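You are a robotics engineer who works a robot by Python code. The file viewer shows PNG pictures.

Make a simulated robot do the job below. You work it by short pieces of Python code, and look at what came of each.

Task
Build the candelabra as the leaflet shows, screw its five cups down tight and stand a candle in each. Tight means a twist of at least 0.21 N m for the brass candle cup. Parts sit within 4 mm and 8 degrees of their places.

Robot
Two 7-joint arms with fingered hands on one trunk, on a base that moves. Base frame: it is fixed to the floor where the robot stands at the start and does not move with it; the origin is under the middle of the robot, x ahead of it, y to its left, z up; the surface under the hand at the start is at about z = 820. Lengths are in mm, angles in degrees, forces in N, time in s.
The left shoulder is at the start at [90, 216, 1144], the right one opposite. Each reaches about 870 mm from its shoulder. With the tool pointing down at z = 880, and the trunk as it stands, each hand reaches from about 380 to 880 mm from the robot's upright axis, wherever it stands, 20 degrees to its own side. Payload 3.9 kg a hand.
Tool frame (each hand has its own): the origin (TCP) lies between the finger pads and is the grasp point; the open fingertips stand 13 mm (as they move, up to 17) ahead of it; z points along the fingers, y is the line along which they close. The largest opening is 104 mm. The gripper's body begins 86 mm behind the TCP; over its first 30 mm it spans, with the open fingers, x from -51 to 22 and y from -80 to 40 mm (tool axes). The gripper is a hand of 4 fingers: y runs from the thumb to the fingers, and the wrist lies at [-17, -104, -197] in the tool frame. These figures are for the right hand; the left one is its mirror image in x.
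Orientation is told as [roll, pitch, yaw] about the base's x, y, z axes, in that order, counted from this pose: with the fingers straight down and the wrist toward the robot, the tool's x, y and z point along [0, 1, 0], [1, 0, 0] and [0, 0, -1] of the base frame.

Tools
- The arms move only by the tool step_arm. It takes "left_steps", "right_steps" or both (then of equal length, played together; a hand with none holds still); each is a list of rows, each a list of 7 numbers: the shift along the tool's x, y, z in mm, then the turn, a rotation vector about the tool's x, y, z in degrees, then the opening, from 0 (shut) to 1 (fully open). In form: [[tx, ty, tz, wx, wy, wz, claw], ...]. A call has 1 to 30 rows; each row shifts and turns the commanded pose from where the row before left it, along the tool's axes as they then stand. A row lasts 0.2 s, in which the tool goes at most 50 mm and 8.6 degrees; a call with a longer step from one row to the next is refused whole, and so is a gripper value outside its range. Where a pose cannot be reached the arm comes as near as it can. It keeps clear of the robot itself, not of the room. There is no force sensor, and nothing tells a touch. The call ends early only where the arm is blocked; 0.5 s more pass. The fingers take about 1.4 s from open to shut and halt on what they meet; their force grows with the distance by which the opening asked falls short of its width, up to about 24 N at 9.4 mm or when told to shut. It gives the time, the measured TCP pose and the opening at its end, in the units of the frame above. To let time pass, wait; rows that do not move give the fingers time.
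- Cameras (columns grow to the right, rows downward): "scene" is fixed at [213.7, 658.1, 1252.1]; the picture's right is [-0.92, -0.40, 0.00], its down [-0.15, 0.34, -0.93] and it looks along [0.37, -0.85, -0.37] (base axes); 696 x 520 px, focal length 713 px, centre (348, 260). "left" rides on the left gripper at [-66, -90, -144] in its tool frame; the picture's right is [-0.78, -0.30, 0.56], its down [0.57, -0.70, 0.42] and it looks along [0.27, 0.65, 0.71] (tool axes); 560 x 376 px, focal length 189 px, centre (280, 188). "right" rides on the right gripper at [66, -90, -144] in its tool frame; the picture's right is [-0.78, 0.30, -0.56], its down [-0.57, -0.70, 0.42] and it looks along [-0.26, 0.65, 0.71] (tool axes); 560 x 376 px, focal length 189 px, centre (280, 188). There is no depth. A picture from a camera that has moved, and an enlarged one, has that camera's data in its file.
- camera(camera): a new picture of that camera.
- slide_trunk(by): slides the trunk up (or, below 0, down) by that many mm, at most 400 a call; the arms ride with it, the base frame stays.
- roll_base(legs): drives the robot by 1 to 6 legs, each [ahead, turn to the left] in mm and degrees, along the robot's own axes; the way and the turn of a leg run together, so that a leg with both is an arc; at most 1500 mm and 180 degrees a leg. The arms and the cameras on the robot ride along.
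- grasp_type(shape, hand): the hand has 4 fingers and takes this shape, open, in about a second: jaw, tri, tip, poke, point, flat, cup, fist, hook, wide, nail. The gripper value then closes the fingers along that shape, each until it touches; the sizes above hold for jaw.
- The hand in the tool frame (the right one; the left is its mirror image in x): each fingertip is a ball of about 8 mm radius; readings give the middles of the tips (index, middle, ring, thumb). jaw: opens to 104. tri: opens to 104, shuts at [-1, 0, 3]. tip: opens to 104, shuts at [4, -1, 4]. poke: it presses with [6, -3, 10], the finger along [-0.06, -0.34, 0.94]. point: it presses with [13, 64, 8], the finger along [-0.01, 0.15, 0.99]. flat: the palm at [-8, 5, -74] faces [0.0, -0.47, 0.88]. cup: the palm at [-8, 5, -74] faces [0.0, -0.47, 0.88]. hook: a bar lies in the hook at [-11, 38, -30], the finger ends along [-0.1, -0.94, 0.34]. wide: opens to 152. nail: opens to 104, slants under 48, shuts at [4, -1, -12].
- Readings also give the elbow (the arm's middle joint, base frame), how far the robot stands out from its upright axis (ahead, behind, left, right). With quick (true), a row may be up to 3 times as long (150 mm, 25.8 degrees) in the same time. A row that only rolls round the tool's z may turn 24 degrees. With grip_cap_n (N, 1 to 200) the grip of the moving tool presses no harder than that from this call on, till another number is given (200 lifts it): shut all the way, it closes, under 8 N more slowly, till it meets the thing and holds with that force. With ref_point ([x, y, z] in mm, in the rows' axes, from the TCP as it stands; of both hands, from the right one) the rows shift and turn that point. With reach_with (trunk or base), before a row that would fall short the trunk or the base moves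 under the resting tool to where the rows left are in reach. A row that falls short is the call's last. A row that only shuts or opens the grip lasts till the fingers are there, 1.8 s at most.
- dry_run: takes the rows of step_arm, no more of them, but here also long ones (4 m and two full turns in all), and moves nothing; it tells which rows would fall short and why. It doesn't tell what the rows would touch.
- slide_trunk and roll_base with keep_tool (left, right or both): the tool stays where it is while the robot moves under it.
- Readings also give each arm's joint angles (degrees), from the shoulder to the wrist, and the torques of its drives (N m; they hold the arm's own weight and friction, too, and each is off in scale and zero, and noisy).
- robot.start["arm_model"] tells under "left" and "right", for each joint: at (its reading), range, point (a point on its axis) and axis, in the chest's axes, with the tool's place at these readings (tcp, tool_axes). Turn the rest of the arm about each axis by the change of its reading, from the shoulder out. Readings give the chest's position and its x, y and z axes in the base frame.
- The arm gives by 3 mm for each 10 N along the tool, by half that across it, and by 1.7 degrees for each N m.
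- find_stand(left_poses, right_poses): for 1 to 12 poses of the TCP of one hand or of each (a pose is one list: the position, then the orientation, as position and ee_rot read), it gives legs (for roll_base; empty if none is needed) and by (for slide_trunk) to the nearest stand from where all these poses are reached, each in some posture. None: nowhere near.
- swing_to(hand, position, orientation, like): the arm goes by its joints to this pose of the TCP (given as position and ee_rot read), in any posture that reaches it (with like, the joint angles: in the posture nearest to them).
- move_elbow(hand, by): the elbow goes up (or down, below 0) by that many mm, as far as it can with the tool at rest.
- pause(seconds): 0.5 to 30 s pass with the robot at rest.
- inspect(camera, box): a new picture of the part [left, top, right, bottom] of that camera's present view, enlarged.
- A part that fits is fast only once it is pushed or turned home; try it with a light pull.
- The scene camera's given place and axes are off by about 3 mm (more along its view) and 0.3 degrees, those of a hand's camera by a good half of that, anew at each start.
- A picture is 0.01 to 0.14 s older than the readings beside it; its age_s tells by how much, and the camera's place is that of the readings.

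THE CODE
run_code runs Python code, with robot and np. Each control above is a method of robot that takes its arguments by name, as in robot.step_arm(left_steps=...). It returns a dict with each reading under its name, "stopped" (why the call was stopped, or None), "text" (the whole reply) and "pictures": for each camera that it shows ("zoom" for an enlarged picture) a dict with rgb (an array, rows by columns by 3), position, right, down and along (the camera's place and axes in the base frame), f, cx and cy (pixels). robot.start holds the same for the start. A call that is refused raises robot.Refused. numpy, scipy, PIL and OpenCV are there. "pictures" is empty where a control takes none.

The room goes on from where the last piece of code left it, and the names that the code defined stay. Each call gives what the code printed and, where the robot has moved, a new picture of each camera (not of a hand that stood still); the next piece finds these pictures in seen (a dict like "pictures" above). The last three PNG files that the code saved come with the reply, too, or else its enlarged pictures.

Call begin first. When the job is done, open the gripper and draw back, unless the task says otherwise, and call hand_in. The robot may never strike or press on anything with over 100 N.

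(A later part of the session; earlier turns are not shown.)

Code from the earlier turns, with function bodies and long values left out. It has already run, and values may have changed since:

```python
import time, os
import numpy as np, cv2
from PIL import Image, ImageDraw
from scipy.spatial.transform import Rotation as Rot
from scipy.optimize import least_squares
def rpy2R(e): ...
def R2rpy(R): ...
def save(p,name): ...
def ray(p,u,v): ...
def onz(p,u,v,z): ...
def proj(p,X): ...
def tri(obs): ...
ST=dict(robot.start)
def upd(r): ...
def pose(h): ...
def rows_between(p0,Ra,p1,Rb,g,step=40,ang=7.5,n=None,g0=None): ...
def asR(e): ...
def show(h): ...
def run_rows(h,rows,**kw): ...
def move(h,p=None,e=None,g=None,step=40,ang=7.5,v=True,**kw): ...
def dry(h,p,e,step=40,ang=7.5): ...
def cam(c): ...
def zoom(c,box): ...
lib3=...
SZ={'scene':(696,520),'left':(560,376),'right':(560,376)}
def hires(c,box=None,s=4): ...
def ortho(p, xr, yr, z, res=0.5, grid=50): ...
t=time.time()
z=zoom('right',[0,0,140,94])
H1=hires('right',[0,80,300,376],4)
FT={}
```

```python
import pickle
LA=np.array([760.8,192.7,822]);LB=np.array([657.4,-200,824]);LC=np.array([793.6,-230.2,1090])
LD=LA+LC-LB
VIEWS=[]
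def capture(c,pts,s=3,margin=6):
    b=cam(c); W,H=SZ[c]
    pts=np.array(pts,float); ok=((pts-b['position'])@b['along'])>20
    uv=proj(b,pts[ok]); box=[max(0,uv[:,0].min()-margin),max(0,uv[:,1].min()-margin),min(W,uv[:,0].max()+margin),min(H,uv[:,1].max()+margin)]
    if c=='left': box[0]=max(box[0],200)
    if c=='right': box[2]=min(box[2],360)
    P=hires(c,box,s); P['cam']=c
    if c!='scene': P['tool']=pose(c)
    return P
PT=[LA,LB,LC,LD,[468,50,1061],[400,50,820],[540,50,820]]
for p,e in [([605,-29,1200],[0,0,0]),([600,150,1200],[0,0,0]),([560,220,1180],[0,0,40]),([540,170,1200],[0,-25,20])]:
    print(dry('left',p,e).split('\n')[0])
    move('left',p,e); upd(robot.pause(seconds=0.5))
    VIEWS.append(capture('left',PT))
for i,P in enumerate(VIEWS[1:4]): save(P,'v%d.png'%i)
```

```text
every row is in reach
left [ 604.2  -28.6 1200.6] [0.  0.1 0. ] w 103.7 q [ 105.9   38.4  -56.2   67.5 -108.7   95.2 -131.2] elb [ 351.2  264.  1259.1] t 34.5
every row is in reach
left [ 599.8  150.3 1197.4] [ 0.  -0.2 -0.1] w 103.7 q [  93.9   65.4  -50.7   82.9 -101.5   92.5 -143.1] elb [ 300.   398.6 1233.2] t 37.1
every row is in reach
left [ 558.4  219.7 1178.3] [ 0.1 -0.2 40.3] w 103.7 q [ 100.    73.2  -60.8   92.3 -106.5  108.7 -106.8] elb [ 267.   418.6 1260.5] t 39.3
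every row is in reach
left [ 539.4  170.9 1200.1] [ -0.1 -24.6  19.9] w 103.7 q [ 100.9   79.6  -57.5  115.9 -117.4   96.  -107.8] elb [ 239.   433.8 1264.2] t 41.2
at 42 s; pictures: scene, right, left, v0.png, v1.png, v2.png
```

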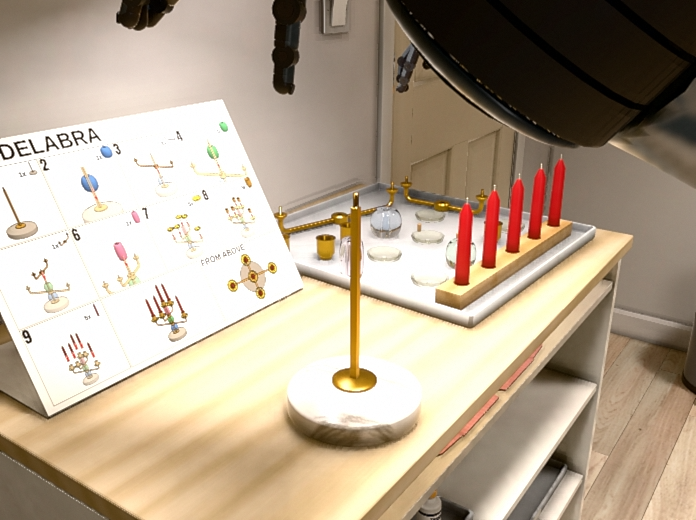

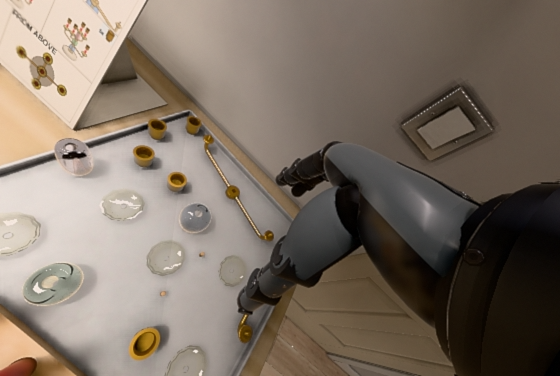

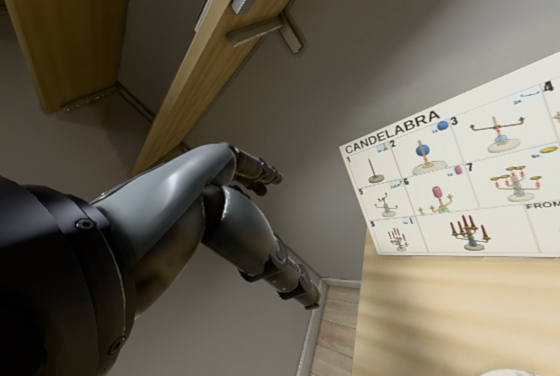

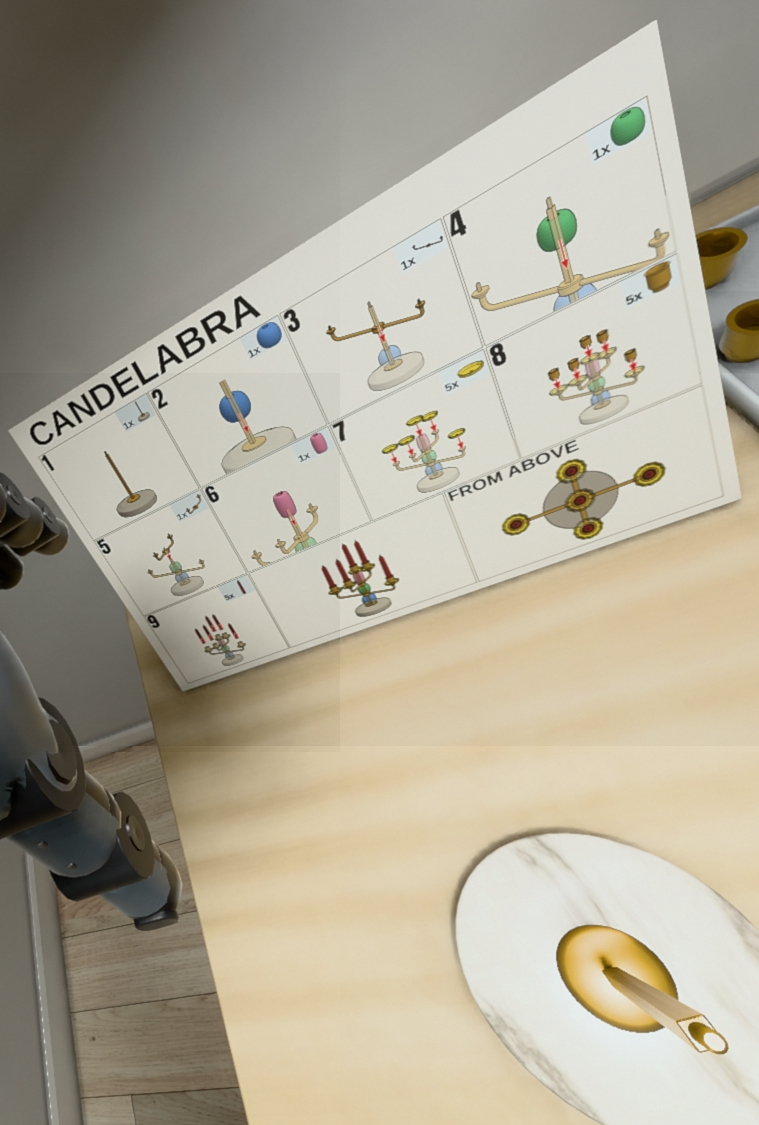

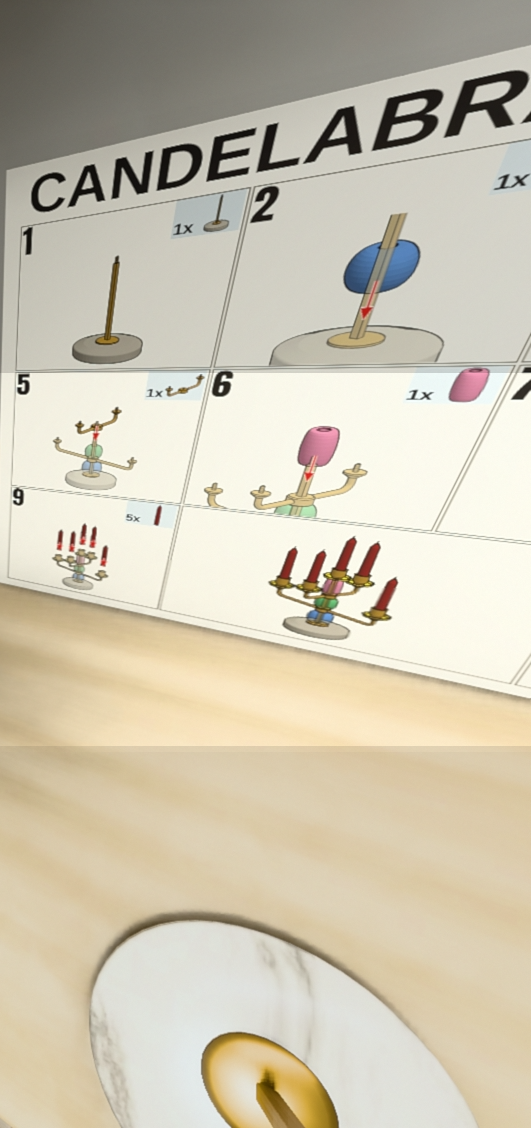

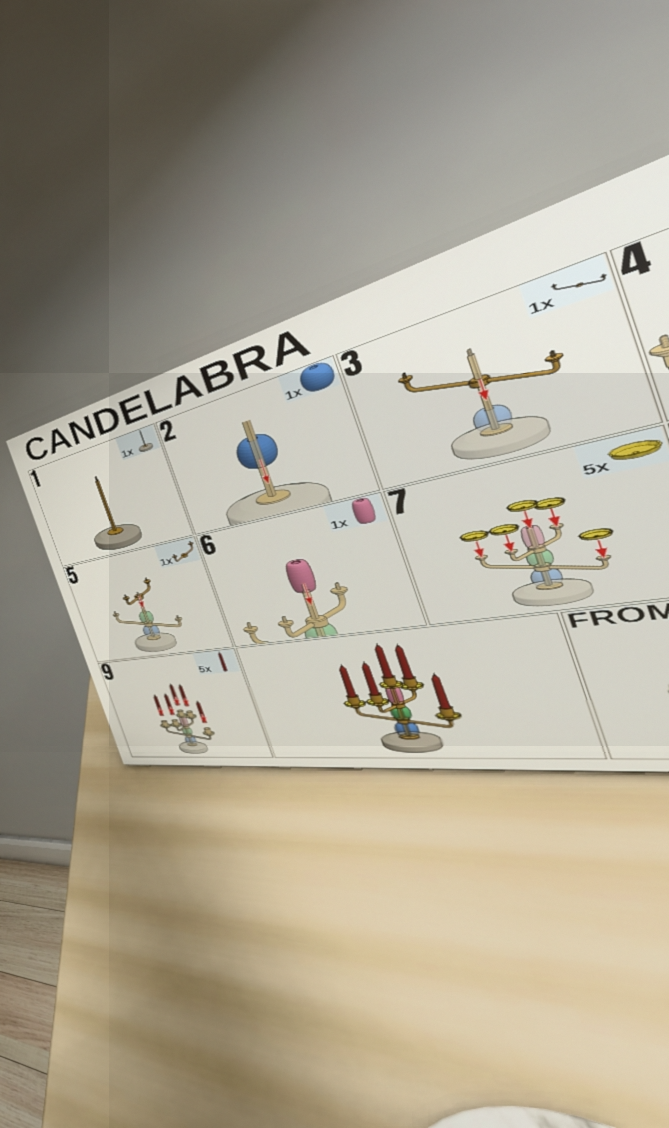

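```python
for p,e in [([600,120,1200],[25,0,0]),([600,200,1200],[-25,-10,-20]),([520,230,1150],[10,-35,-15]),([620,150,1180],[0,15,-40]),([600,250,1180],[-20,10,10])]:
    t=dry('left',p,e); print(t.split('\n')[0])
    if not t.startswith('every'): continue
    move('left',p,e); upd(robot.pause(seconds=0.5))
    VIEWS.append(capture('left',PT))
print(len(VIEWS))
print(robot.dry_run(left_steps=rows_between(*pose('left'),np.array([300,420,1000.]),rpy2R([0,0,0]),1))['text'])
```

```text
every row is in reach
left [ 599.7  118.4 1200.8] [24.7  0.1  0.1] w 103.7 q [ 109.    52.8  -66.    77.8 -112.3  103.1 -147.8] elb [ 324.   328.  1281.1] t 43.7
every row is in reach
left [ 598.7  200.8 1201.7] [-24.9 -10.  -20.2] w 103.7 q [  67.9   78.1  -35.8   81.5  -67.5   69.  -172.7] elb [ 243.7  465.5 1178.4] t 46.8
every row is in reach
left [ 520.6  229.7 1147.9] [ 10.4 -35.4 -15. ] w 103.7 q [  52.   122.7  -28.   131.8 -107.6   34.4 -128.8] elb [  49.2  473.8 1270.3] t 48.9
left hand would fall short: row 5, 6, 7, 8 (row 5: joint 7 at its end (1 is at the shoulder); short by 9.0 mm and 4.0 degrees; another posture of the arm reaches the last pose; with reach_with the robot looks for a place from which the rows are in reach)
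every row is in reach
left [ 598.9  250.4 1179.5] [-20.1  10.2  10. ] w 103.7 q [  74.6   74.5  -34.5   77.3  -90.7   91.7 -141.1] elb [ 261.   449.1 1183.9] t 51.4
8
left hand would fall short: row 9, 10 (row 9: joint 7 at its end (1 is at the shoulder); short by 14.0 mm and 1.0 degrees; another posture of the arm reaches the last pose; with reach_with the robot looks for a place from which the rows are in reach)
left fingertips at the last pose, as now bent (base frame): [[361.0, 407.0, 999.0], [362.0, 430.0, 998.0], [362.0, 454.0, 1002.0], [242.0, 419.0, 1000.0]]
at 52 s; pictures: scene, left, 156_zoom.png, 157_zoom.png, 158_zoom.png
```

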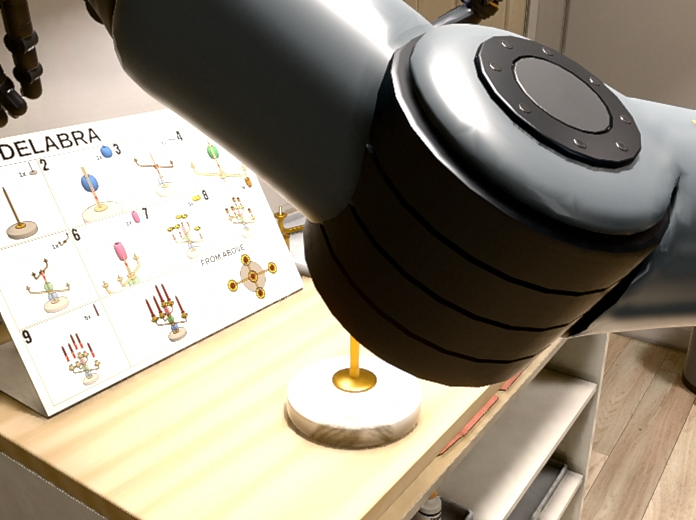

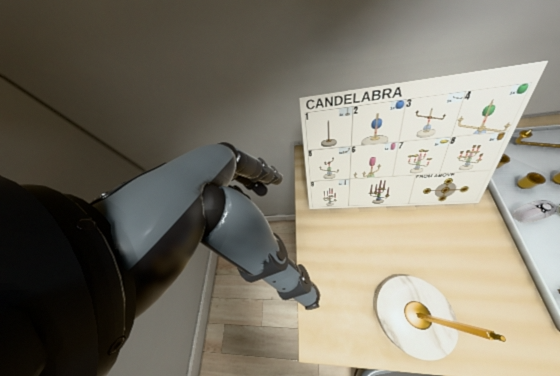

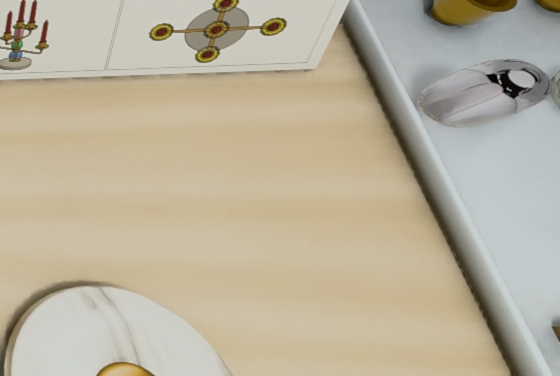

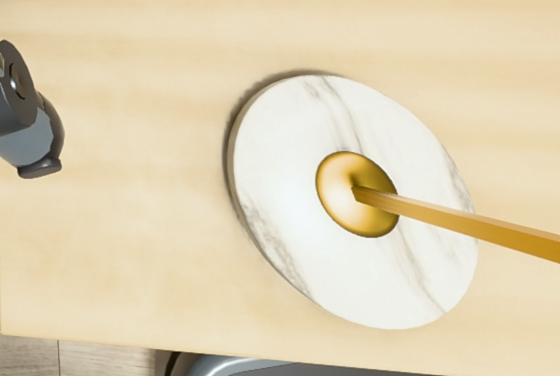

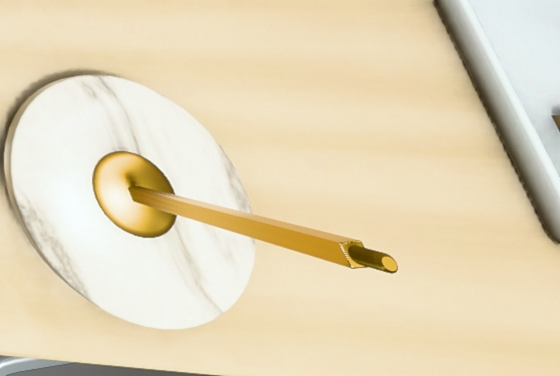

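```python
lib4=r'''
AM=robot.start['arm_model']
def fk(h,q,chest=None):
    m=AM[h]; T=np.eye(4); pts=[];axs=[]
    for i in range(7):
        a=np.array(m['axis'][i]);a=a/np.linalg.norm(a);p=np.array(m['point'][i])
        pts.append(T[:3,:3]@p+T[:3,3]);axs.append(T[:3,:3]@a)
        R=Rot.from_rotvec(a*np.radians(q[i]-m['at'][i])).as_matrix()
        M=np.eye(4);M[:3,:3]=R;M[:3,3]=p-R@p;T=T@M
    c=np.array(ST['chest position'] if chest is None else chest); C=np.array(ST['chest axes']).T
    return C@(T[:3,:3]@m['tcp']+T[:3,3])+c, C@T[:3,:3]@np.array(m['tool_axes']).T, np.array(pts)@C.T+c, np.array(axs)@C.T
def ik(h,p,R,q0,w=0.02,chest=None,qpref=None):
    rg=np.array(AM[h]['range']); R=asR(R); qp=np.array(q0 if qpref is None else qpref,float)
    def f(q):
        a,b,_,_=fk(h,q,chest)
        return np.r_[a-p,np.degrees(Rot.from_matrix(b.T@R).as_rotvec())*3,w*(q-qp)]
    s=least_squares(f,np.clip(q0,rg[:,0]+3.1,rg[:,1]-3.1),bounds=(rg[:,0]+3,rg[:,1]-3))
    return s.x,np.linalg.norm(s.fun[:6])
def iks(h,p,R,n=20,chest=None):
    rg=np.array(AM[h]['range']);out=[];rs=np.random.RandomState(0)
    for i in range(n):
        q,e=ik(h,np.array(p,float),R,rg[:,0]+(rg[:,1]-rg[:,0])*(0.15+0.7*rs.rand(7)),chest=chest)
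        if e<1.5: out.append((q,np.min(np.minimum(q-rg[:,0],rg[:,1]-q)),fk(h,q,chest)[2][3]))
    return sorted(out,key=lambda a:-a[1])
'''
open('lib4.py','w').write(lib4); exec(lib4)
for h in ['left','right']:
    a,b,pts,ax=fk(h,ST[h+'_joint angles']); print(a,R2rpy(b),pts[3]); show(h)
Lp=seen['left']
print('table corner',onz(Lp,298,362,820),onz(Lp,294,146,820),onz(Lp,500,371,820))
for p,e in [([420,420,950],[0,-55,0]),([380,400,900],[0,-40,10])]:
    for q,m,el in iks('left',p,e,10)[:5]: print(p,q,m,el)
```

```text
[ 598.19  249.42 1181.17] [-20.07  10.16   9.76] [ 260.26  448.28 1185.23]
left [ 598.4  250.6 1179.4] [-20.1  10.2   9.8] w 103.7 q [  74.5   74.5  -34.4   77.3  -90.6   91.6 -141.3] elb [ 260.1  447.8 1185.8] t 51.9
[ 561.39 -520.64 1080.35] [-0.09  0.07  0.25] [ 111.64 -470.15 1269.74]
right [ 561.9 -520.3 1078.7] [-0.1  0.   0.2] w 102.8 q [-14.3 121.1  14.1  90.3 118.2 -51.4   3.9] elb [ 113.4 -472.6 1271.4] t 51.9
table corner [418.64 320.5  820.  ] [1003.68  201.78  820.  ] [359.19 -44.72 820.  ]
[420, 420, 950] [-45.94  26.91  22.21 128.68 -40.75  11.33  80.21] 15.31530219065246 [-129.43  341.88  939.28]
[420, 420, 950] [-50.09  32.22  18.77 137.7    9.83   1.66  31.22] 6.296652925317289 [-140.4   359.61  964.26]
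[420, 420, 950] [ -60.05   50.7    39.93  129.44 -149.32   -8.88 -143.03] 5.9455430015060955 [-136.54  427.02 1055.55]
[420, 420, 950] [-58.93  46.28  40.01 141.   146.32   1.96 -81.16] 3.0000000000000284 [-144.66  412.71 1040.01]
[420, 420, 950] [-58.94  46.29  40.03 141.   146.53   1.98 -81.36] 3.0000000000000284 [-144.69  412.73 1040.09]
[380, 400, 900] [ -32.49  -14.75   41.63  137.34 -112.5    48.08  126.27] 6.65945404140183 [-60.11 158.68 867.81]
[380, 400, 900] [  48.06  133.52 -114.31  138.69  -72.72  -51.85  162.6 ] 5.306611725433157 [  -0.49  461.74 1266.81]
[380, 400, 900] [ -61.71   39.36   37.09  139.59 -143.75   12.49 -156.05] 4.285113789262539 [-167.06  382.13 1032.01]
[380, 400, 900] [-59.01  33.38  13.14 140.95 -29.56 -13.08  68.82] 3.0461907333597082 [-169.5   352.08  998.51]
[380, 400, 900] [-58.98  33.33  13.12 141.   -29.3  -13.1   68.51] 3.000003019954164 [-169.5   351.87  998.29]
at 52 s; pictures: none, as the robot has not moved
```

```python
r=move('left',[600,330,1130],[-20,-20,10])
r=upd(robot.move_elbow(hand='left',by=-200)); show('left')
print(dry('left',[480,480,900],[-20,-40,10]))
```

```text
left [ 599.9  329.4 1129.9] [-19.9 -20.3  10. ] w 103.7 q [  30.   107.4  -18.4  100.9  -78.6   37.8 -149.3] elb [ 108.5  498.  1217.3] t 53.3
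left [ 600.   329.5 1129.5] [-19.9 -20.1  10. ] w 103.7 q [  27.5   59.2   18.5  101.9 -118.    77.9 -156.1] elb [ 201.5  464.3 1020.1] t 55.2
left hand would fall short: row 5, 6, 7, 8 (row 5: joint 7 at its end (1 is at the shoulder); short by 27.0 mm and 2.0 degrees; another posture of the arm reaches the last pose; with reach_with the robot looks for a place from which the rows are in reach)
left fingertips at the last pose, as now bent (base frame): [[527.0, 476.0, 941.0], [530.0, 498.0, 935.0], [528.0, 522.0, 932.0], [437.0, 472.0, 863.0]]
at 55 s; pictures: scene, left
```

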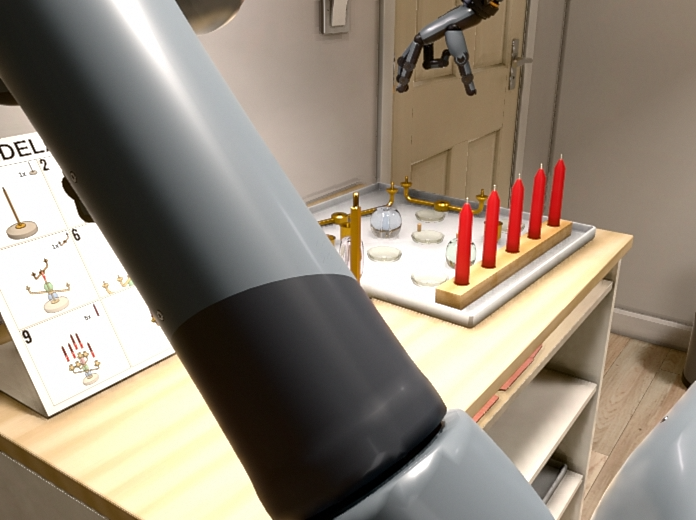

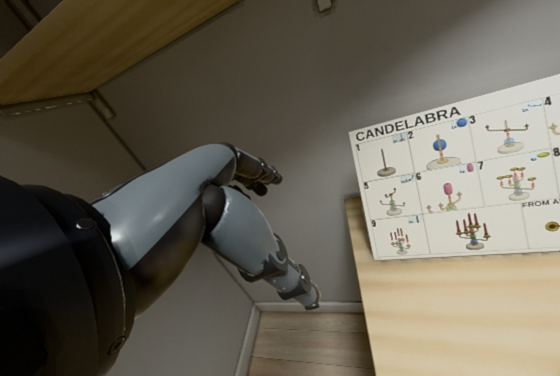

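```python
def Rtilt(h,az,beta):
    # fingers point along azimuth az, beta below the horizontal, index finger up, y horizontal
    a=np.array([np.cos(np.radians(az)),np.sin(np.radians(az)),0]);b=np.radians(beta)
    z=np.cos(b)*a-np.sin(b)*np.array([0,0,1.]); up=np.sin(b)*a+np.cos(b)*np.array([0,0,1.])
    x=up if h=='right' else -up
    return np.array([x,np.cross(z,x),z]).T
for p in [[520,450,880],[500,450,800]]:
  for az,be in [(-30,20),(-30,40),(0,30),(-10,50)]:
    print(p,az,be,R2rpy(Rtilt('left',az,be)),dry('left',p,Rtilt('left',az,be)).split('\n')[0][:150])
```

```text
[520, 450, 880] -30 20 [-70.   0.  60.] every row is in reach
[520, 450, 880] -30 40 [-50.   0.  60.] every row is in reach
[520, 450, 880] 0 30 [-60.   0.  90.] left hand would fall short: row 11, 12 (row 11: joint 5 at its end (1 is at the shoulder); short by 17.0 mm and 5.0 degrees; another posture of the ar
[520, 450, 880] -10 50 [-40.   0.  80.] every row is in reach
[500, 450, 800] -30 20 [-70.   0.  60.] every row is in reach
[500, 450, 800] -30 40 [-50.   0.  60.] every row is in reach
[500, 450, 800] 0 30 [-60.   0.  90.] left hand would fall short: row 9, 10, 11, 12 (row 9: the arm would meet the robot's body; short by 26.0 mm and 6.0 degrees; another posture of the ar
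[500, 450, 800] -10 50 [-40.   0.  80.] every row is in reach
at 55 s; pictures: scene
```

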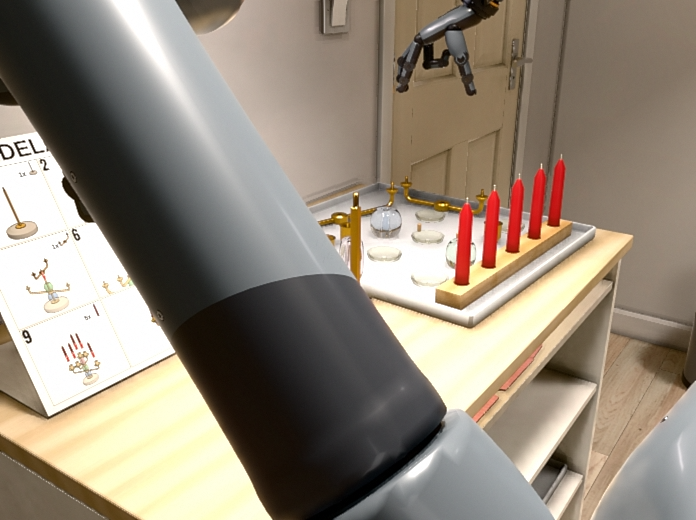

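```python
r=move('left',[520,470,860],Rtilt('left',-30,20))
PS=hires('scene',None,3); PS['cam']='scene'
VIEWS.append(PS)
Image.fromarray(cam('scene')['rgb']).save('a.png')
```

```text
left [521.  467.7 862.6] [-70.1   0.1  60.3] w 103.7 q [ -14.8   12.6   36.6  102.9 -113.3   36.2 -151.7] elb [ 13.6 300.7 847.8] t 58.1
at 58 s; pictures: scene, left, a.png
```

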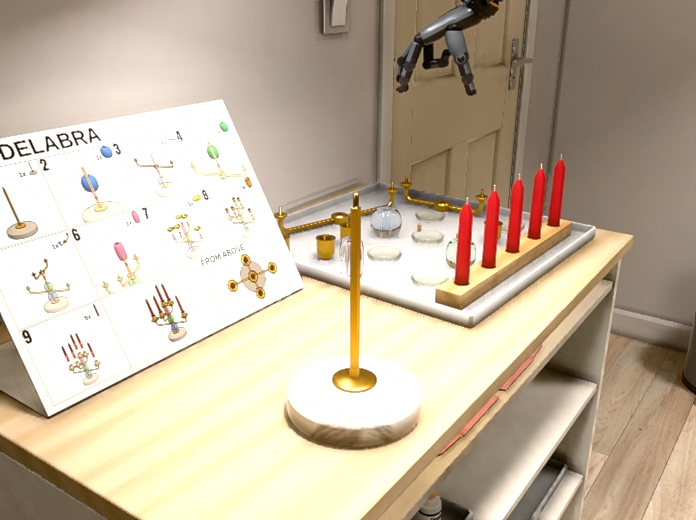

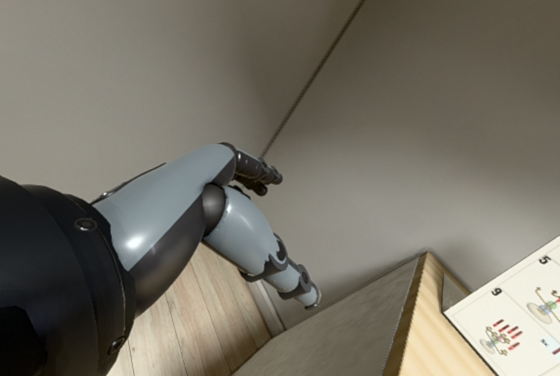

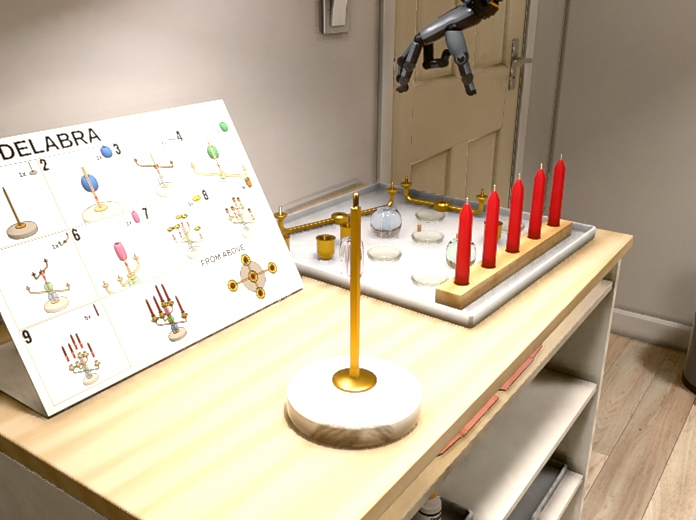

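```python
def capR(s=3,box=[0,0,340,376]):
    P=hires('right',box,s);P['cam']='right';P['tool']=pose('right');return P
n0=len(VIEWS)
VIEWS.append(capR())
for p,e in [([470,-640,1100],[0,0,0]),([600,-620,1130],[20,0,-25]),([560,-400,1150],[0,-25,10]),([560,-300,1180],[0,0,0]),([520,-250,1180],[25,0,30]),([520,-120,1190],[0,0,-10]),([540,-120,1200],[-20,-20,0]),([520,-50,1190],[20,-10,10])]:
    t=dry('right',p,e); print(t.split('\n')[0])
    if not t.startswith('every'): continue
    move('right',p,e); upd(robot.pause(seconds=0.5))
    VIEWS.append(capR())
pickle.dump(VIEWS,open('views.pkl','wb'))
ims=[cv2.resize(P['rgb'],(340,376),interpolation=cv2.INTER_AREA) for P in VIEWS[n0:]]
while len(ims)%5: ims.append(ims[0]*0)
Image.fromarray(np.vstack([np.hstack(ims[i:i+5]) for i in range(0,len(ims),5)])).save('a.png')
```

```text
every row is in reach
right [ 469.1 -639.8 1096.6] [ 0.2  0.1 -0.2] w 103.4 q [ -9.2  90.6  36.7  83.1  93.3 -81.4  -8.8] elb [  79.4 -514.  1138.6] t 59.4
every row is in reach
right [ 599.5 -618.3 1135.3] [ 19.7  -0.2 -24.8] w 103.4 q [ 51.3  85.4 -16.7  62.   85.5 -78.5  19.2] elb [ 192.4 -486.4 1159.1] t 61.7
every row is in reach
right [ 558.3 -399.8 1152.2] [  0.1 -25.1   9.6] w 103.4 q [ -3.8  84.5  31.  119.7  79.1 -57.4  20.6] elb [  87.9 -515.7 1112.1] t 63.9
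every row is in reach
right [ 560.9 -299.  1178.6] [-0.2  0.1  0.2] w 103.4 q [-10.1 136.9  29.5 105.3 118.2 -57.5  34.5] elb [ 121.5 -410.3 1334.7] t 66.4
every row is in reach
right [ 519.4 -251.4 1177.3] [25.2 -0.4 29.8] w 103.4 q [-26.5 128.2  46.   92.6 154.4 -65.1  -3. ] elb [ 134.6 -441.8 1296.5] t 69.1
every row is in reach
right [ 519.1 -119.5 1193.4] [-0.2  0.2 -9.9] w 103.4 q [-27.8 147.   64.5 110.9 107.9 -73.2  72.8] elb [ 168.8 -365.5 1353.2] t 71.6
every row is in reach
right [ 540.1 -119.8 1200.4] [-19.6 -20.2  -0.2] w 103.4 q [-39.5 146.8  73.7 121.   74.2 -80.5  76.2] elb [ 194.4 -372.4 1332.3] t 73.4
every row is in reach
right [ 519.5  -51.5 1188.9] [ 19.9 -10.3  10. ] w 103.4 q [-46.9 134.5  80.2 121.4  97.1 -47.6  70.4] elb [ 174.8 -424.3 1300.6] t 75.6
at 76 s; pictures: scene, right, a.png
```

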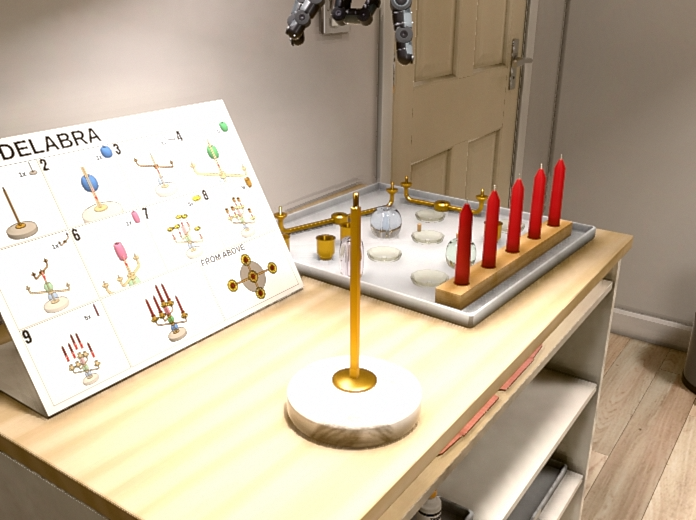

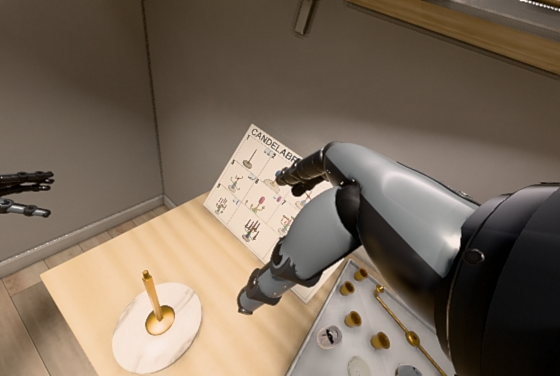

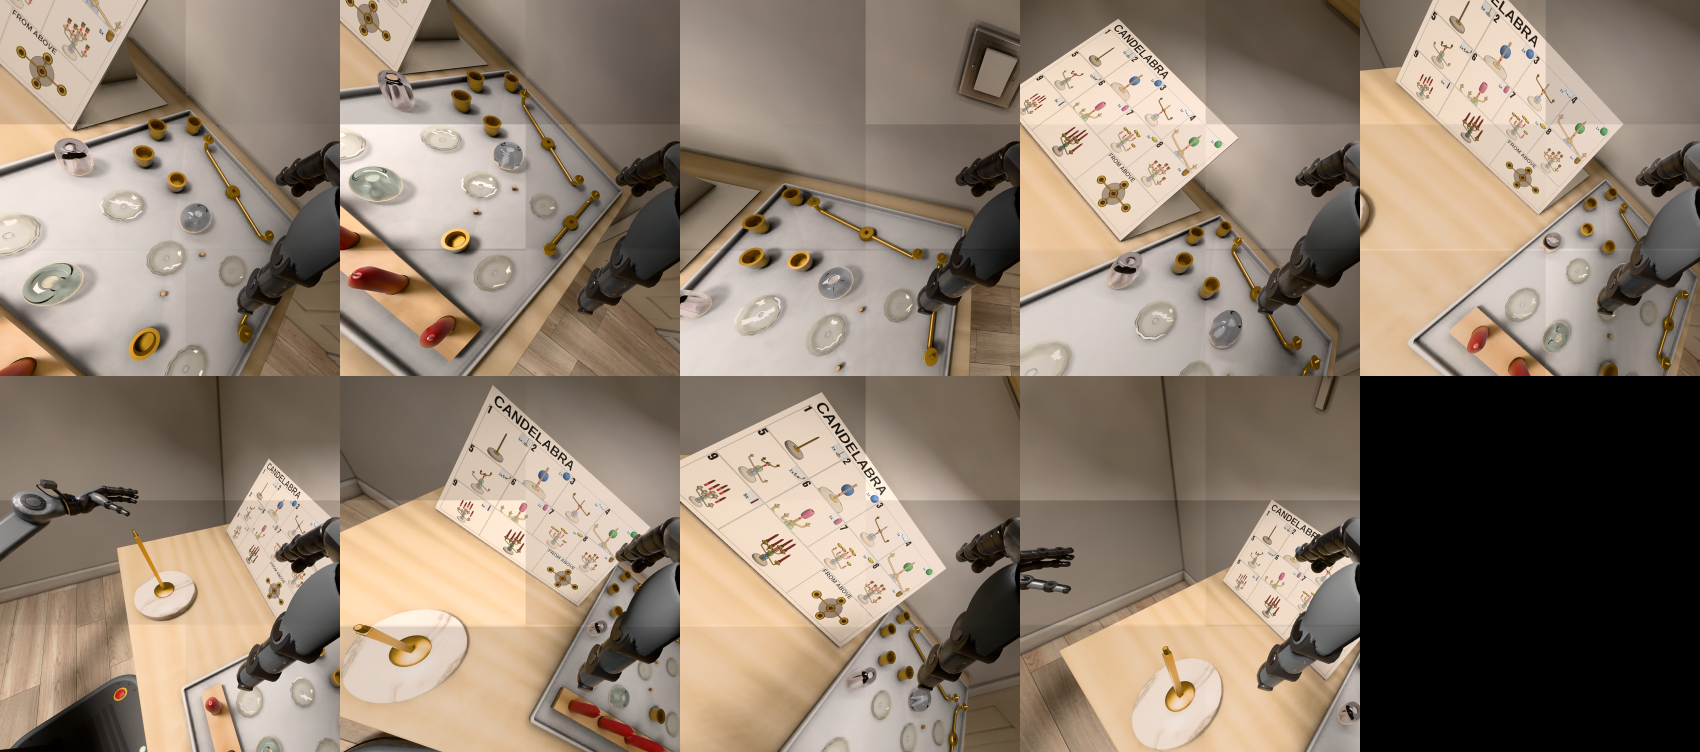

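```python
eu=(LB-LA)/np.linalg.norm(LB-LA); ev=(LB-LC); ev-=eu*(ev@eu); Hh=np.linalg.norm(ev); ev/=Hh; Ww=np.linalg.norm(LB-LA)
res=0.5
U,V=np.meshgrid(np.arange(-15,Ww+15,res),np.arange(-15,Hh+15,res))
O=LA-ev*Hh
G=O+U[...,None]*eu+V[...,None]*ev
def rect(P):
    uv=proj(P,G).astype(np.float32)-0.5
    g=cv2.cvtColor(P['rgb'],cv2.COLOR_RGB2GRAY).astype(np.float32)
    im=cv2.remap(g,uv[...,0],uv[...,1],cv2.INTER_CUBIC)
    return cv2.GaussianBlur(im,(0,0),1.0)
RE=[rect(P) for P in VIEWS]
ref=RE[n0+7]
cs=cv2.goodFeaturesToTrack(ref,150,0.03,22,blockSize=11)[:,0].astype(int)
cs=[c for c in cs if 50<c[0]<ref.shape[1]-50 and 50<c[1]<ref.shape[0]-50]
OBS=[];hw=18;sr=22
for vi,(P,im) in enumerate(zip(VIEWS,RE)):
    k=0
    for ci,(u,v) in enumerate(cs):
        T=ref[v-hw:v+hw+1,u-hw:u+hw+1];S=im[v-hw-sr:v+hw+sr+1,u-hw-sr:u+hw+sr+1]
        if S.min()<=0.5: continue
        m=cv2.matchTemplate(S,T,cv2.TM_CCOEFF_NORMED); j,i=np.unravel_index(m.argmax(),m.shape)
        if m[j,i]<0.88 or min(i,j)<1 or max(i,j)>2*sr-1: continue
        di=0.5*(m[j,i-1]-m[j,i+1])/(m[j,i-1]-2*m[j,i]+m[j,i+1]);dj=0.5*(m[j-1,i]-m[j+1,i])/(m[j-1,i]-2*m[j,i]+m[j+1,i])
        X=O+(-15+(u+i+di-sr)*res)*eu+(-15+(v+j+dj-sr)*res)*ev
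        uv=proj(P,X);OBS.append((vi,ci,(uv[0]-P['cx'])/P['f'],(uv[1]-P['cy'])/P['f']));k+=1
    print(vi,P['cam'],k,end='; ')
OBS=np.array(OBS)
X0=np.array([O+(-15+u*res)*eu+(-15+v*res)*ev for u,v in cs])
CI={'scene':0,'left':1,'right':2}
def camR(P):
    M=np.array([P['right'],P['down'],P['along']]).T; u,s,vt=np.linalg.svd(M); return u@vt
CR=np.array([camR(P) for P in VIEWS]);CP=np.array([P['position'] for P in VIEWS]);ct=np.array([CI[P['cam']] for P in VIEWS])
nv=len(VIEWS);vi=OBS[:,0].astype(int);ci=OBS[:,1].astype(int)
def unpack(x): return x[:18].reshape(3,6),x[18:18+6*nv].reshape(nv,6),x[18+6*nv:].reshape(-1,3)
def resid(x,full=False):
    c,n,X=unpack(x)
    d=c[ct]+n
    R=CR@Rot.from_rotvec(np.radians(d[:,3:])).as_matrix(); p=CP+np.einsum('nij,nj->ni',CR,d[:,:3])
    Y=np.einsum('nji,nj->ni',R[vi],X[ci]-p[vi])
    r=(Y[:,:2]/Y[:,2:]-OBS[:,2:])*Y[:,2:]
    if full: return r
    r=r/0.2; r=np.sign(r)*np.sqrt(2*(np.sqrt(1+r*r)-1))
    sc_=np.array([[3,3,5,.3,.3,.3],[1.8,1.8,2.5,.18,.18,.18],[1.8,1.8,2.5,.18,.18,.18]])
    sn=np.where(ct[:,None]==0,1e-3,np.array([.3,.3,.3,.08,.08,.08]))
    return np.r_[r.ravel(),(c/sc_).ravel(),(n/sn).ravel(),((X-X0)/50).ravel()]
x0=np.r_[np.zeros(18+6*nv),X0.ravel()]
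s=least_squares(resid,x0,x_scale='jac')
c,n,X=unpack(s.x);print();print(c);print(n);print('rms',resid(x0,True).std(),resid(s.x,True).std(), np.median(np.abs(resid(s.x,True))))
print(np.sqrt(np.diag(np.linalg.inv(s.jac.T@s.jac)))[:18].reshape(3,6))
Image.fromarray(ref.astype(np.uint8)).save('a.png')
```

```text
0 left 95; 1 left 135; 2 left 69; 3 left 94; 4 left 117; 5 left 113; 6 left 133; 7 left 135; 8 scene 75; 9 right 17; 10 right 1; 11 right 0; 12 right 109; 13 right 111; 14 right 103; 15 right 133; 16 right 134; 17 right 79; 
[[-1.8   0.11 -6.76 -0.11  0.04 -0.31]
 [-0.11 -0.84  0.56 -0.03  0.15  0.02]
 [ 1.4  -0.41  4.83  0.2   0.1   0.18]]
[[-0.56 -0.06 -0.2  -0.07 -0.08 -0.01]
 [ 0.17 -0.51  0.34 -0.03 -0.05 -0.01]
 [-0.19  0.1   0.2  -0.02 -0.03  0.  ]
 [ 0.16  0.15  0.21 -0.04  0.03 -0.04]
 [ 0.52 -0.08 -0.05  0.09  0.08  0.08]
 [-0.09 -0.01 -0.42  0.01 -0.02  0.01]
 [-0.16 -0.29  0.18  0.13 -0.   -0.07]
 [ 0.14  0.67 -0.26 -0.07  0.09  0.05]
 [-0.    0.   -0.   -0.    0.   -0.  ]
 [ 0.31 -0.08 -0.13  0.04 -0.02  0.05]
 [ 0.02 -0.17 -0.12  0.12 -0.06  0.1 ]
 [ 0.    0.   -0.    0.    0.   -0.  ]
 [-0.02  0.49 -0.27 -0.11 -0.03  0.01]
 [-0.19 -0.39  0.53  0.03 -0.   -0.03]
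 [-0.26  0.43  0.37 -0.08 -0.06 -0.02]
 [ 0.27  0.37 -0.73 -0.01  0.05 -0.07]
 [-0.41 -0.24  0.63 -0.08  0.06 -0.04]
 [ 0.31 -0.41 -0.19  0.12  0.09  0.04]]
rms 3.3566990448698513 0.3269617450853391 0.030525655966814502
[[0.96 0.95 0.69 0.05 0.06 0.06]
 [0.34 0.33 0.35 0.05 0.05 0.04]
 [0.36 0.41 0.36 0.05 0.05 0.04]]
at 76 s; pictures: a.png
```

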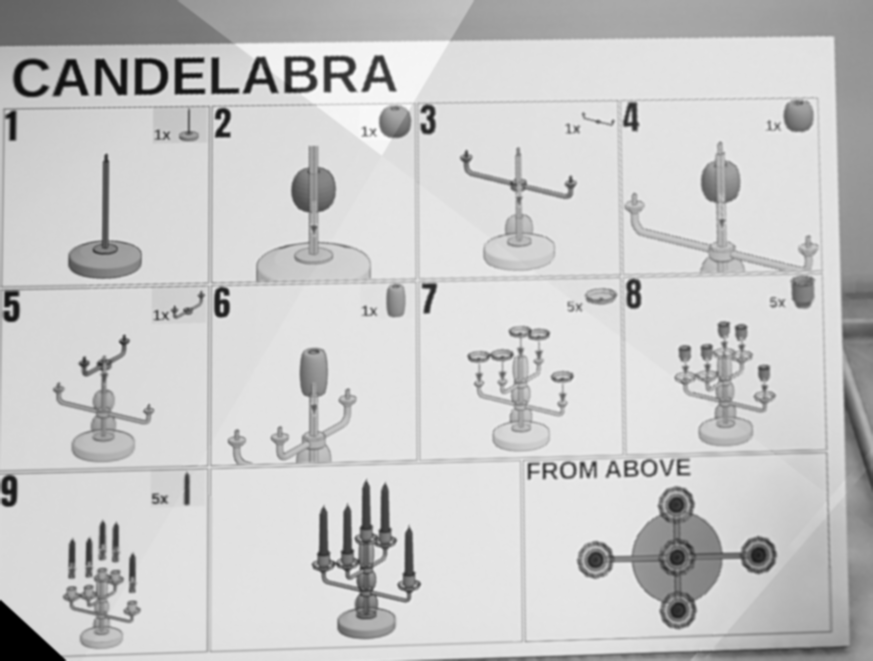

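```python
CAL=c.copy(); NZ=n.copy(); np.save('cal.npy',CAL)
lib5=r'''
CI={'scene':0,'left':1,'right':2}
def camR(P):
    M=np.array([P['right'],P['down'],P['along']]).T; u,s,vt=np.linalg.svd(M); return u@vt
def fix(P,c,extra=None):
    if P.get('fixed'): return P
    d=CAL[CI[c]]+(0 if extra is None else extra); R=camR(P); Q=dict(P)
    Q['position']=np.array(P['position'])+R@d[:3]; R=R@Rot.from_rotvec(np.radians(d[3:])).as_matrix()
    Q['right'],Q['down'],Q['along']=R.T; Q['fixed']=True; Q['cam']=c
    if c!='scene' and 'tool' not in Q: Q['tool']=pose(c)
    return Q
def look(c,X,size=80,maxs=6):
    "zoomed, corrected picture round X that covers at least size mm"
    b=fix(cam(c),c); X=np.array(X,float); o=b['position']; a=(X-o)/np.linalg.norm(X-o)
    r=np.cross(a,[0,0,1.]);r/=np.linalg.norm(r);d=np.cross(a,r)
    uv=proj(b,np.array([X+size/2*(np.cos(t)*r+np.sin(t)*d) for t in np.linspace(0,6.283,17)]))
    W,H=SZ[c];lo=uv.min(0);hi=uv.max(0);m=(lo+hi)/2
    k=min(max((hi[0]-lo[0])/W,(hi[1]-lo[1])/H,1/maxs),1)
    x0=np.clip(m[0]-k*W/2,0,W-k*W);y0=np.clip(m[1]-k*H/2,0,H-k*H)
    return fix(zoom(c,[x0,y0,x0+k*W,y0+k*H]),c)
def virt(P,X,size=80,px=480,up=(0,0,1.)):
    X=np.array(X,float);o=P['position'];D=np.linalg.norm(X-o);a=(X-o)/D
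    r=np.cross(a,up);r/=np.linalg.norm(r);d=np.cross(a,r)
    Q=dict(position=o,right=r,down=d,along=a,f=px/size*D,cx=px/2,cy=px/2,fixed=True,cam=P.get('cam'),tool=P.get('tool'))
    u,v=np.meshgrid(np.arange(px)+.5,np.arange(px)+.5)
    Y=o+D*(a+r*((u-px/2)/Q['f'])[...,None]+d*((v-px/2)/Q['f'])[...,None])
    uv=proj(P,Y).astype(np.float32)-0.5
    Q['rgb']=cv2.remap(P['rgb'],uv[...,0],uv[...,1],cv2.INTER_CUBIC); return Q
def circ(c,r,n=72,ax=None):
    t=np.linspace(0,2*np.pi,n+1)
    if ax is None: e1,e2=np.array([1.,0,0]),np.array([0,1.,0])
    else:
        ax=np.array(ax,float)/np.linalg.norm(ax); e1=np.cross([0,1.,0.01],ax);e1/=np.linalg.norm(e1);e2=np.cross(ax,e1)
    return np.array(c,float)+r*(np.cos(t)[:,None]*e1+np.sin(t)[:,None]*e2)
def draw(P,curves=(),col=(0,255,255),gain=1.0,ticks=True):
    im=np.clip(P['rgb'].astype(float)*gain,0,255).astype(np.uint8).copy()
    for i,C in enumerate(curves):
        C=np.atleast_2d(C);uv=proj(P,C)-0.5
        if not np.all(np.abs(uv)<1e5): continue
        if len(C)==1: cv2.drawMarker(im,tuple(int(round(a)) for a in uv[0]),(255,0,255),cv2.MARKER_CROSS,9,1)
        else: cv2.polylines(im,[np.round(uv*16).astype(np.int32)],False,col,1,cv2.LINE_AA,4)
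    if ticks:
        for k in range(0,max(im.shape[:2]),20):
            L=8 if k%100==0 else 3
            cv2.line(im,(k,0),(k,L),(0,0,255),1);cv2.line(im,(0,k),(L,k),(0,0,255),1)
    return im
def mont(ims,name='a.png',cols=3):
    ims=list(ims); cols=min(cols,len(ims))
    while len(ims)%cols: ims.append(ims[0]*0)
    Image.fromarray(np.vstack([np.hstack(ims[i:i+cols]) for i in range(0,len(ims),cols)])).save(name)
def vis(P,X,m=10):
    if (np.array(X)-P['position'])@P['along']<20: return False
    u,v=proj(P,X);return m<u<P['rgb'].shape[1]-m and m<v<P['rgb'].shape[0]-m
'''
open('lib5.py','w').write(lib5); exec(lib5)
VF=[fix(P,P['cam'],NZ[i]) for i,P in enumerate(VIEWS)]
top=np.array([468,50,1052.])
vs=[i for i,P in enumerate(VF) if vis(P,top)];print(vs)
Zs=look('scene',top,50);Zr=look('right',top,50)
QS=[virt(P,top,50,400) for P in [Zs,Zr]+[VF[i] for i in vs if i!=8]]
mont([draw(Q) for Q in QS],cols=4)
```

```text
[1, 4, 5, 7, 8, 14, 15, 17]
at 76 s; pictures: a.png
```

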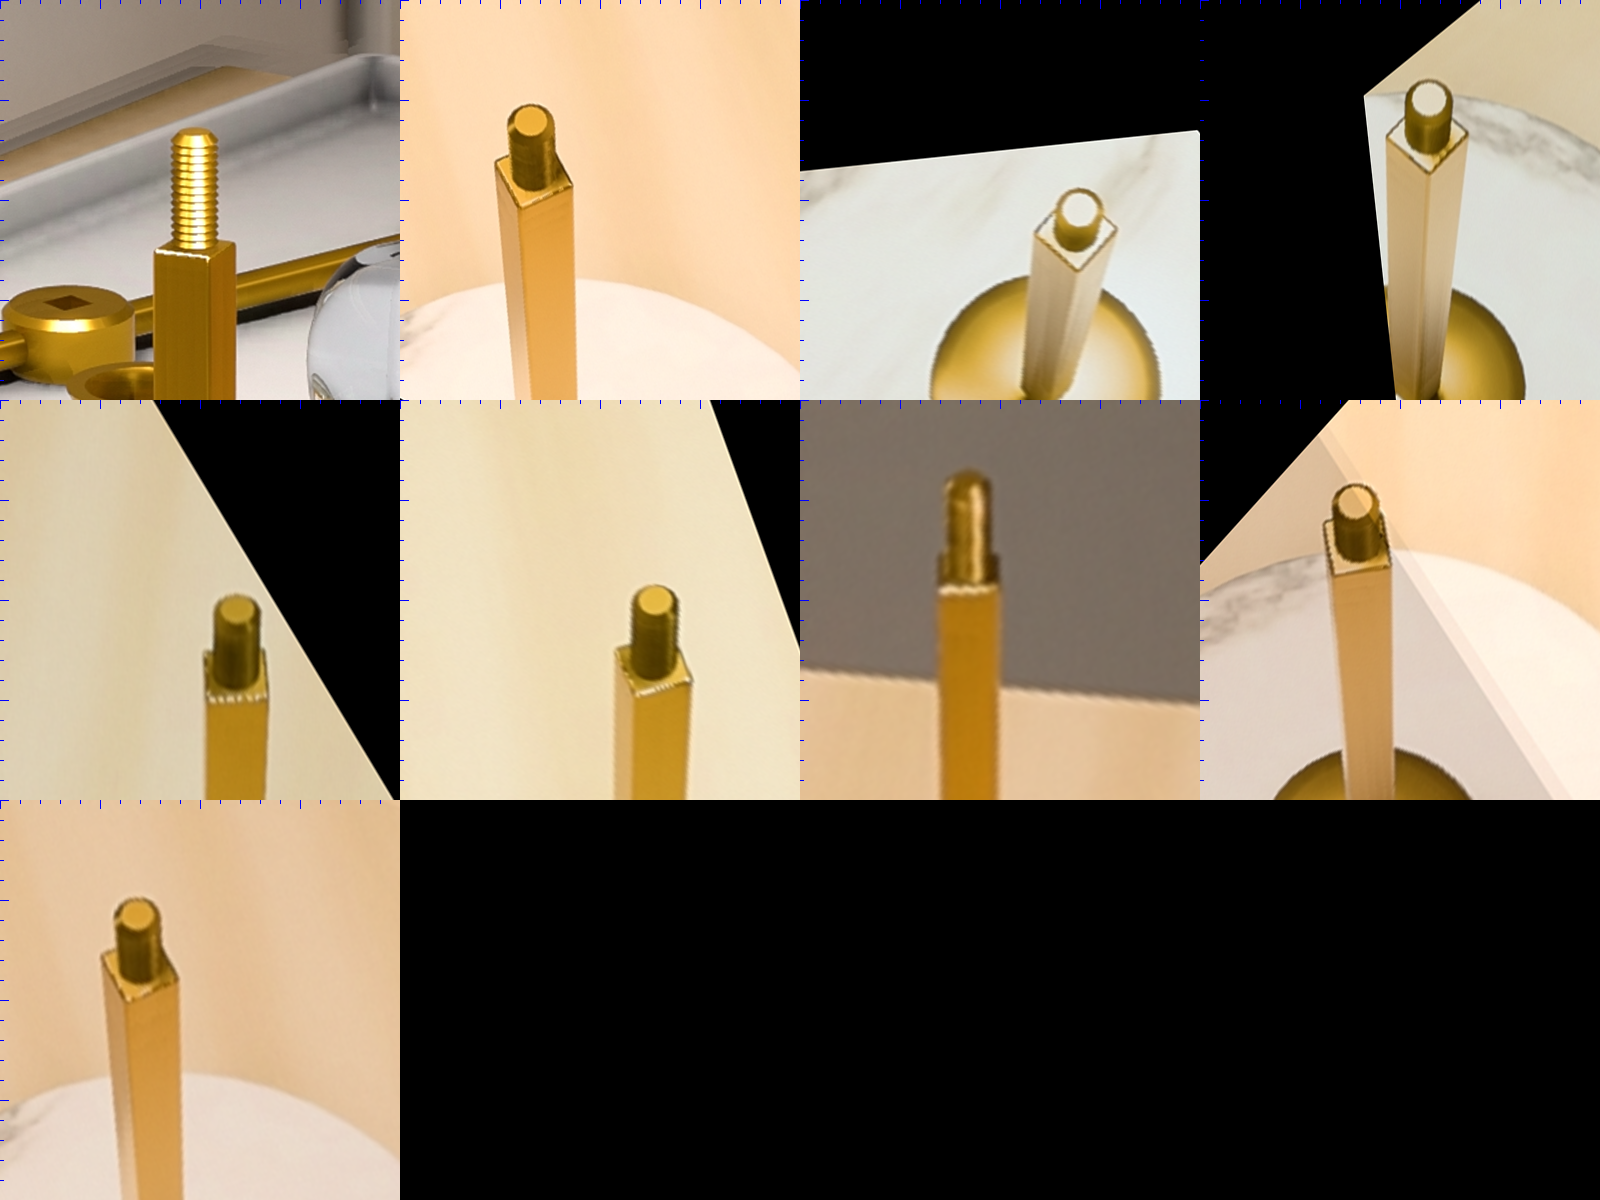

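```python
pk=[(195,131),(131,121),(279,209),(229,99),(237,209),(255,200),(168,80),(156,103),(138,114)]
T,e=tri([(Q,)+p for Q,p in zip(QS,pk)]);print(T,e)
# shoulder corners
for z in [T[2]-15,T[2]-16]:
  for Q,cs_ in [(QS[1],[(96,163),(122,207),(173,183)]),(QS[2],[(233,234),(277,271),(317,229)]),(QS[3],[(187,136),(229,174),(268,134)]),(QS[7],[(123,123),(134,176),(191,168)]),(QS[5],[(215,252),(237,295),(292,281)])]:
    pts=np.array([onz(Q,u,v,z) for u,v in cs_]); d=np.diff(pts,axis=0)
    print(z,(pts[0]+pts[2])/2,np.linalg.norm(d,axis=1),np.degrees(np.arctan2(d[:,1],d[:,0]))%90)
```

```text
[ 464.53   59.37 1063.55] [0.39 1.29 0.07 0.26 0.16 0.23 0.29 0.33 0.22]
1048.5548429009973 [ 463.41   58.8  1048.55] [7.04 7.25] [89.19 87.86]
1048.5548429009973 [ 464.69   59.49 1048.55] [7.27 7.39] [88.43 85.52]
1048.5548429009973 [ 464.68   59.59 1048.55] [7.35 7.29] [86.06 86.08]
1048.5548429009973 [ 464.61   59.51 1048.55] [7.31 7.31] [88.2  85.06]
1048.5548429009973 [ 464.83   59.61 1048.55] [6.81 7.14] [ 0.62 83.65]
1047.5548429009973 [ 463.62   59.22 1047.55] [7.07 7.28] [89.19 87.86]
1047.5548429009973 [ 464.53   59.41 1047.55] [7.29 7.41] [88.43 85.52]
1047.5548429009973 [ 464.49   59.83 1047.55] [7.38 7.32] [86.06 86.08]
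1047.5548429009973 [ 464.68   59.86 1047.55] [7.34 7.34] [88.2  85.06]
1047.5548429009973 [ 464.57   59.05 1047.55] [6.83 7.16] [ 0.62 83.65]
at 76 s; pictures: none, as the robot has not moved
```

```python
lib6=r'''
from scipy.ndimage import map_coordinates
def edgefit(Ps,c,r,ax=None,w=2.5,fixz=False,fixr=False,it=4,arc=None,free_ax=False,sm=0.25):
    "fit a circle to the strongest colour edges across views"
    x=np.r_[np.array(c,float),r,0,0]
    ax0=np.array([0,0,1.]) if ax is None else np.array(ax,float)
    def axis(x):
        return Rot.from_rotvec(np.radians([x[4],x[5],0])).apply(ax0)
    for k in range(it):
        obs=[]
        for P in Ps:
            C=circ(x[:3],x[3],90,axis(x))[:-1]; uv=proj(P,C)
            t=np.roll(uv,-1,0)-np.roll(uv,1,0);t/=np.linalg.norm(t,axis=1)[:,None];nn=np.c_[t[:,1],-t[:,0]]
            s=P['f']/((x[:3]-P['position'])@P['along'])
            ds=np.arange(-w,w+1e-6,0.05)
            S=uv[:,None]+nn[:,None]*ds[None,:,None]*s-0.5
            I=np.stack([map_coordinates(P['rgb'][...,ch].astype(np.float32),[S[...,1],S[...,0]],order=1,mode='nearest') for ch in range(3)],-1)
            from scipy.ndimage import gaussian_filter1d
            g=np.linalg.norm(gaussian_filter1d(I,sm/0.05,axis=1,order=1,mode='nearest'),axis=-1)
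            g2=g*np.exp(-0.5*(ds/w)**2)
            j=g2.argmax(1);gm=g[np.arange(len(j)),j];ok=(gm>max(0.3,0.25*np.median(gm)))&(j>0)&(j<len(ds)-1)
            obs.append((P,uv+nn*ds[j][:,None]*s,nn,ok,s))
        def f(y):
            C=circ(y[:3],y[3],90,axis(y))[:-1]
            rr=[(((proj(P,C)-e)*nn).sum(1)/s)[ok] for P,e,nn,ok,s in obs]
            return np.r_[np.concatenate(rr),(y[2]-c[2])*(100 if fixz else .05),(y[3]-r)*(100 if fixr else .05),y[4:]*(0.02 if free_ax else 100)]
        so=least_squares(f,x,loss='cauchy',f_scale=0.3);x=so.x;w=max(w*0.7,0.8)
    res=np.abs(so.fun[:-4])
    if free_ax: return x[:3],x[3],np.mean(res<0.4),axis(x)
    return x[:3],x[3],np.mean(res<0.4)
'''
open('lib6.py','w').write(lib6); exec(lib6)
def fromortho(x,y,z):
    o=np.array([473.4,-451.8,1225.6]);return o+(np.array([x,y,823])-o)*(1225.6-z)/(1225.6-823)
c4=fromortho(682,-379.5,861)
mont([draw(virt(VF[i],c4-[0,0,15],80,400),[circ(c4,16.5)]) for i in [8,9,10,11,12,13]]+[draw(virt(look('scene',fromortho(692.5,-297.5,861),80),fromortho(692.5,-297.5,861)-[0,0,15],80,400),[circ(fromortho(692.5,-297.5,861),16.5)])],cols=4)
```

```text
at 76 s; pictures: a.png
```

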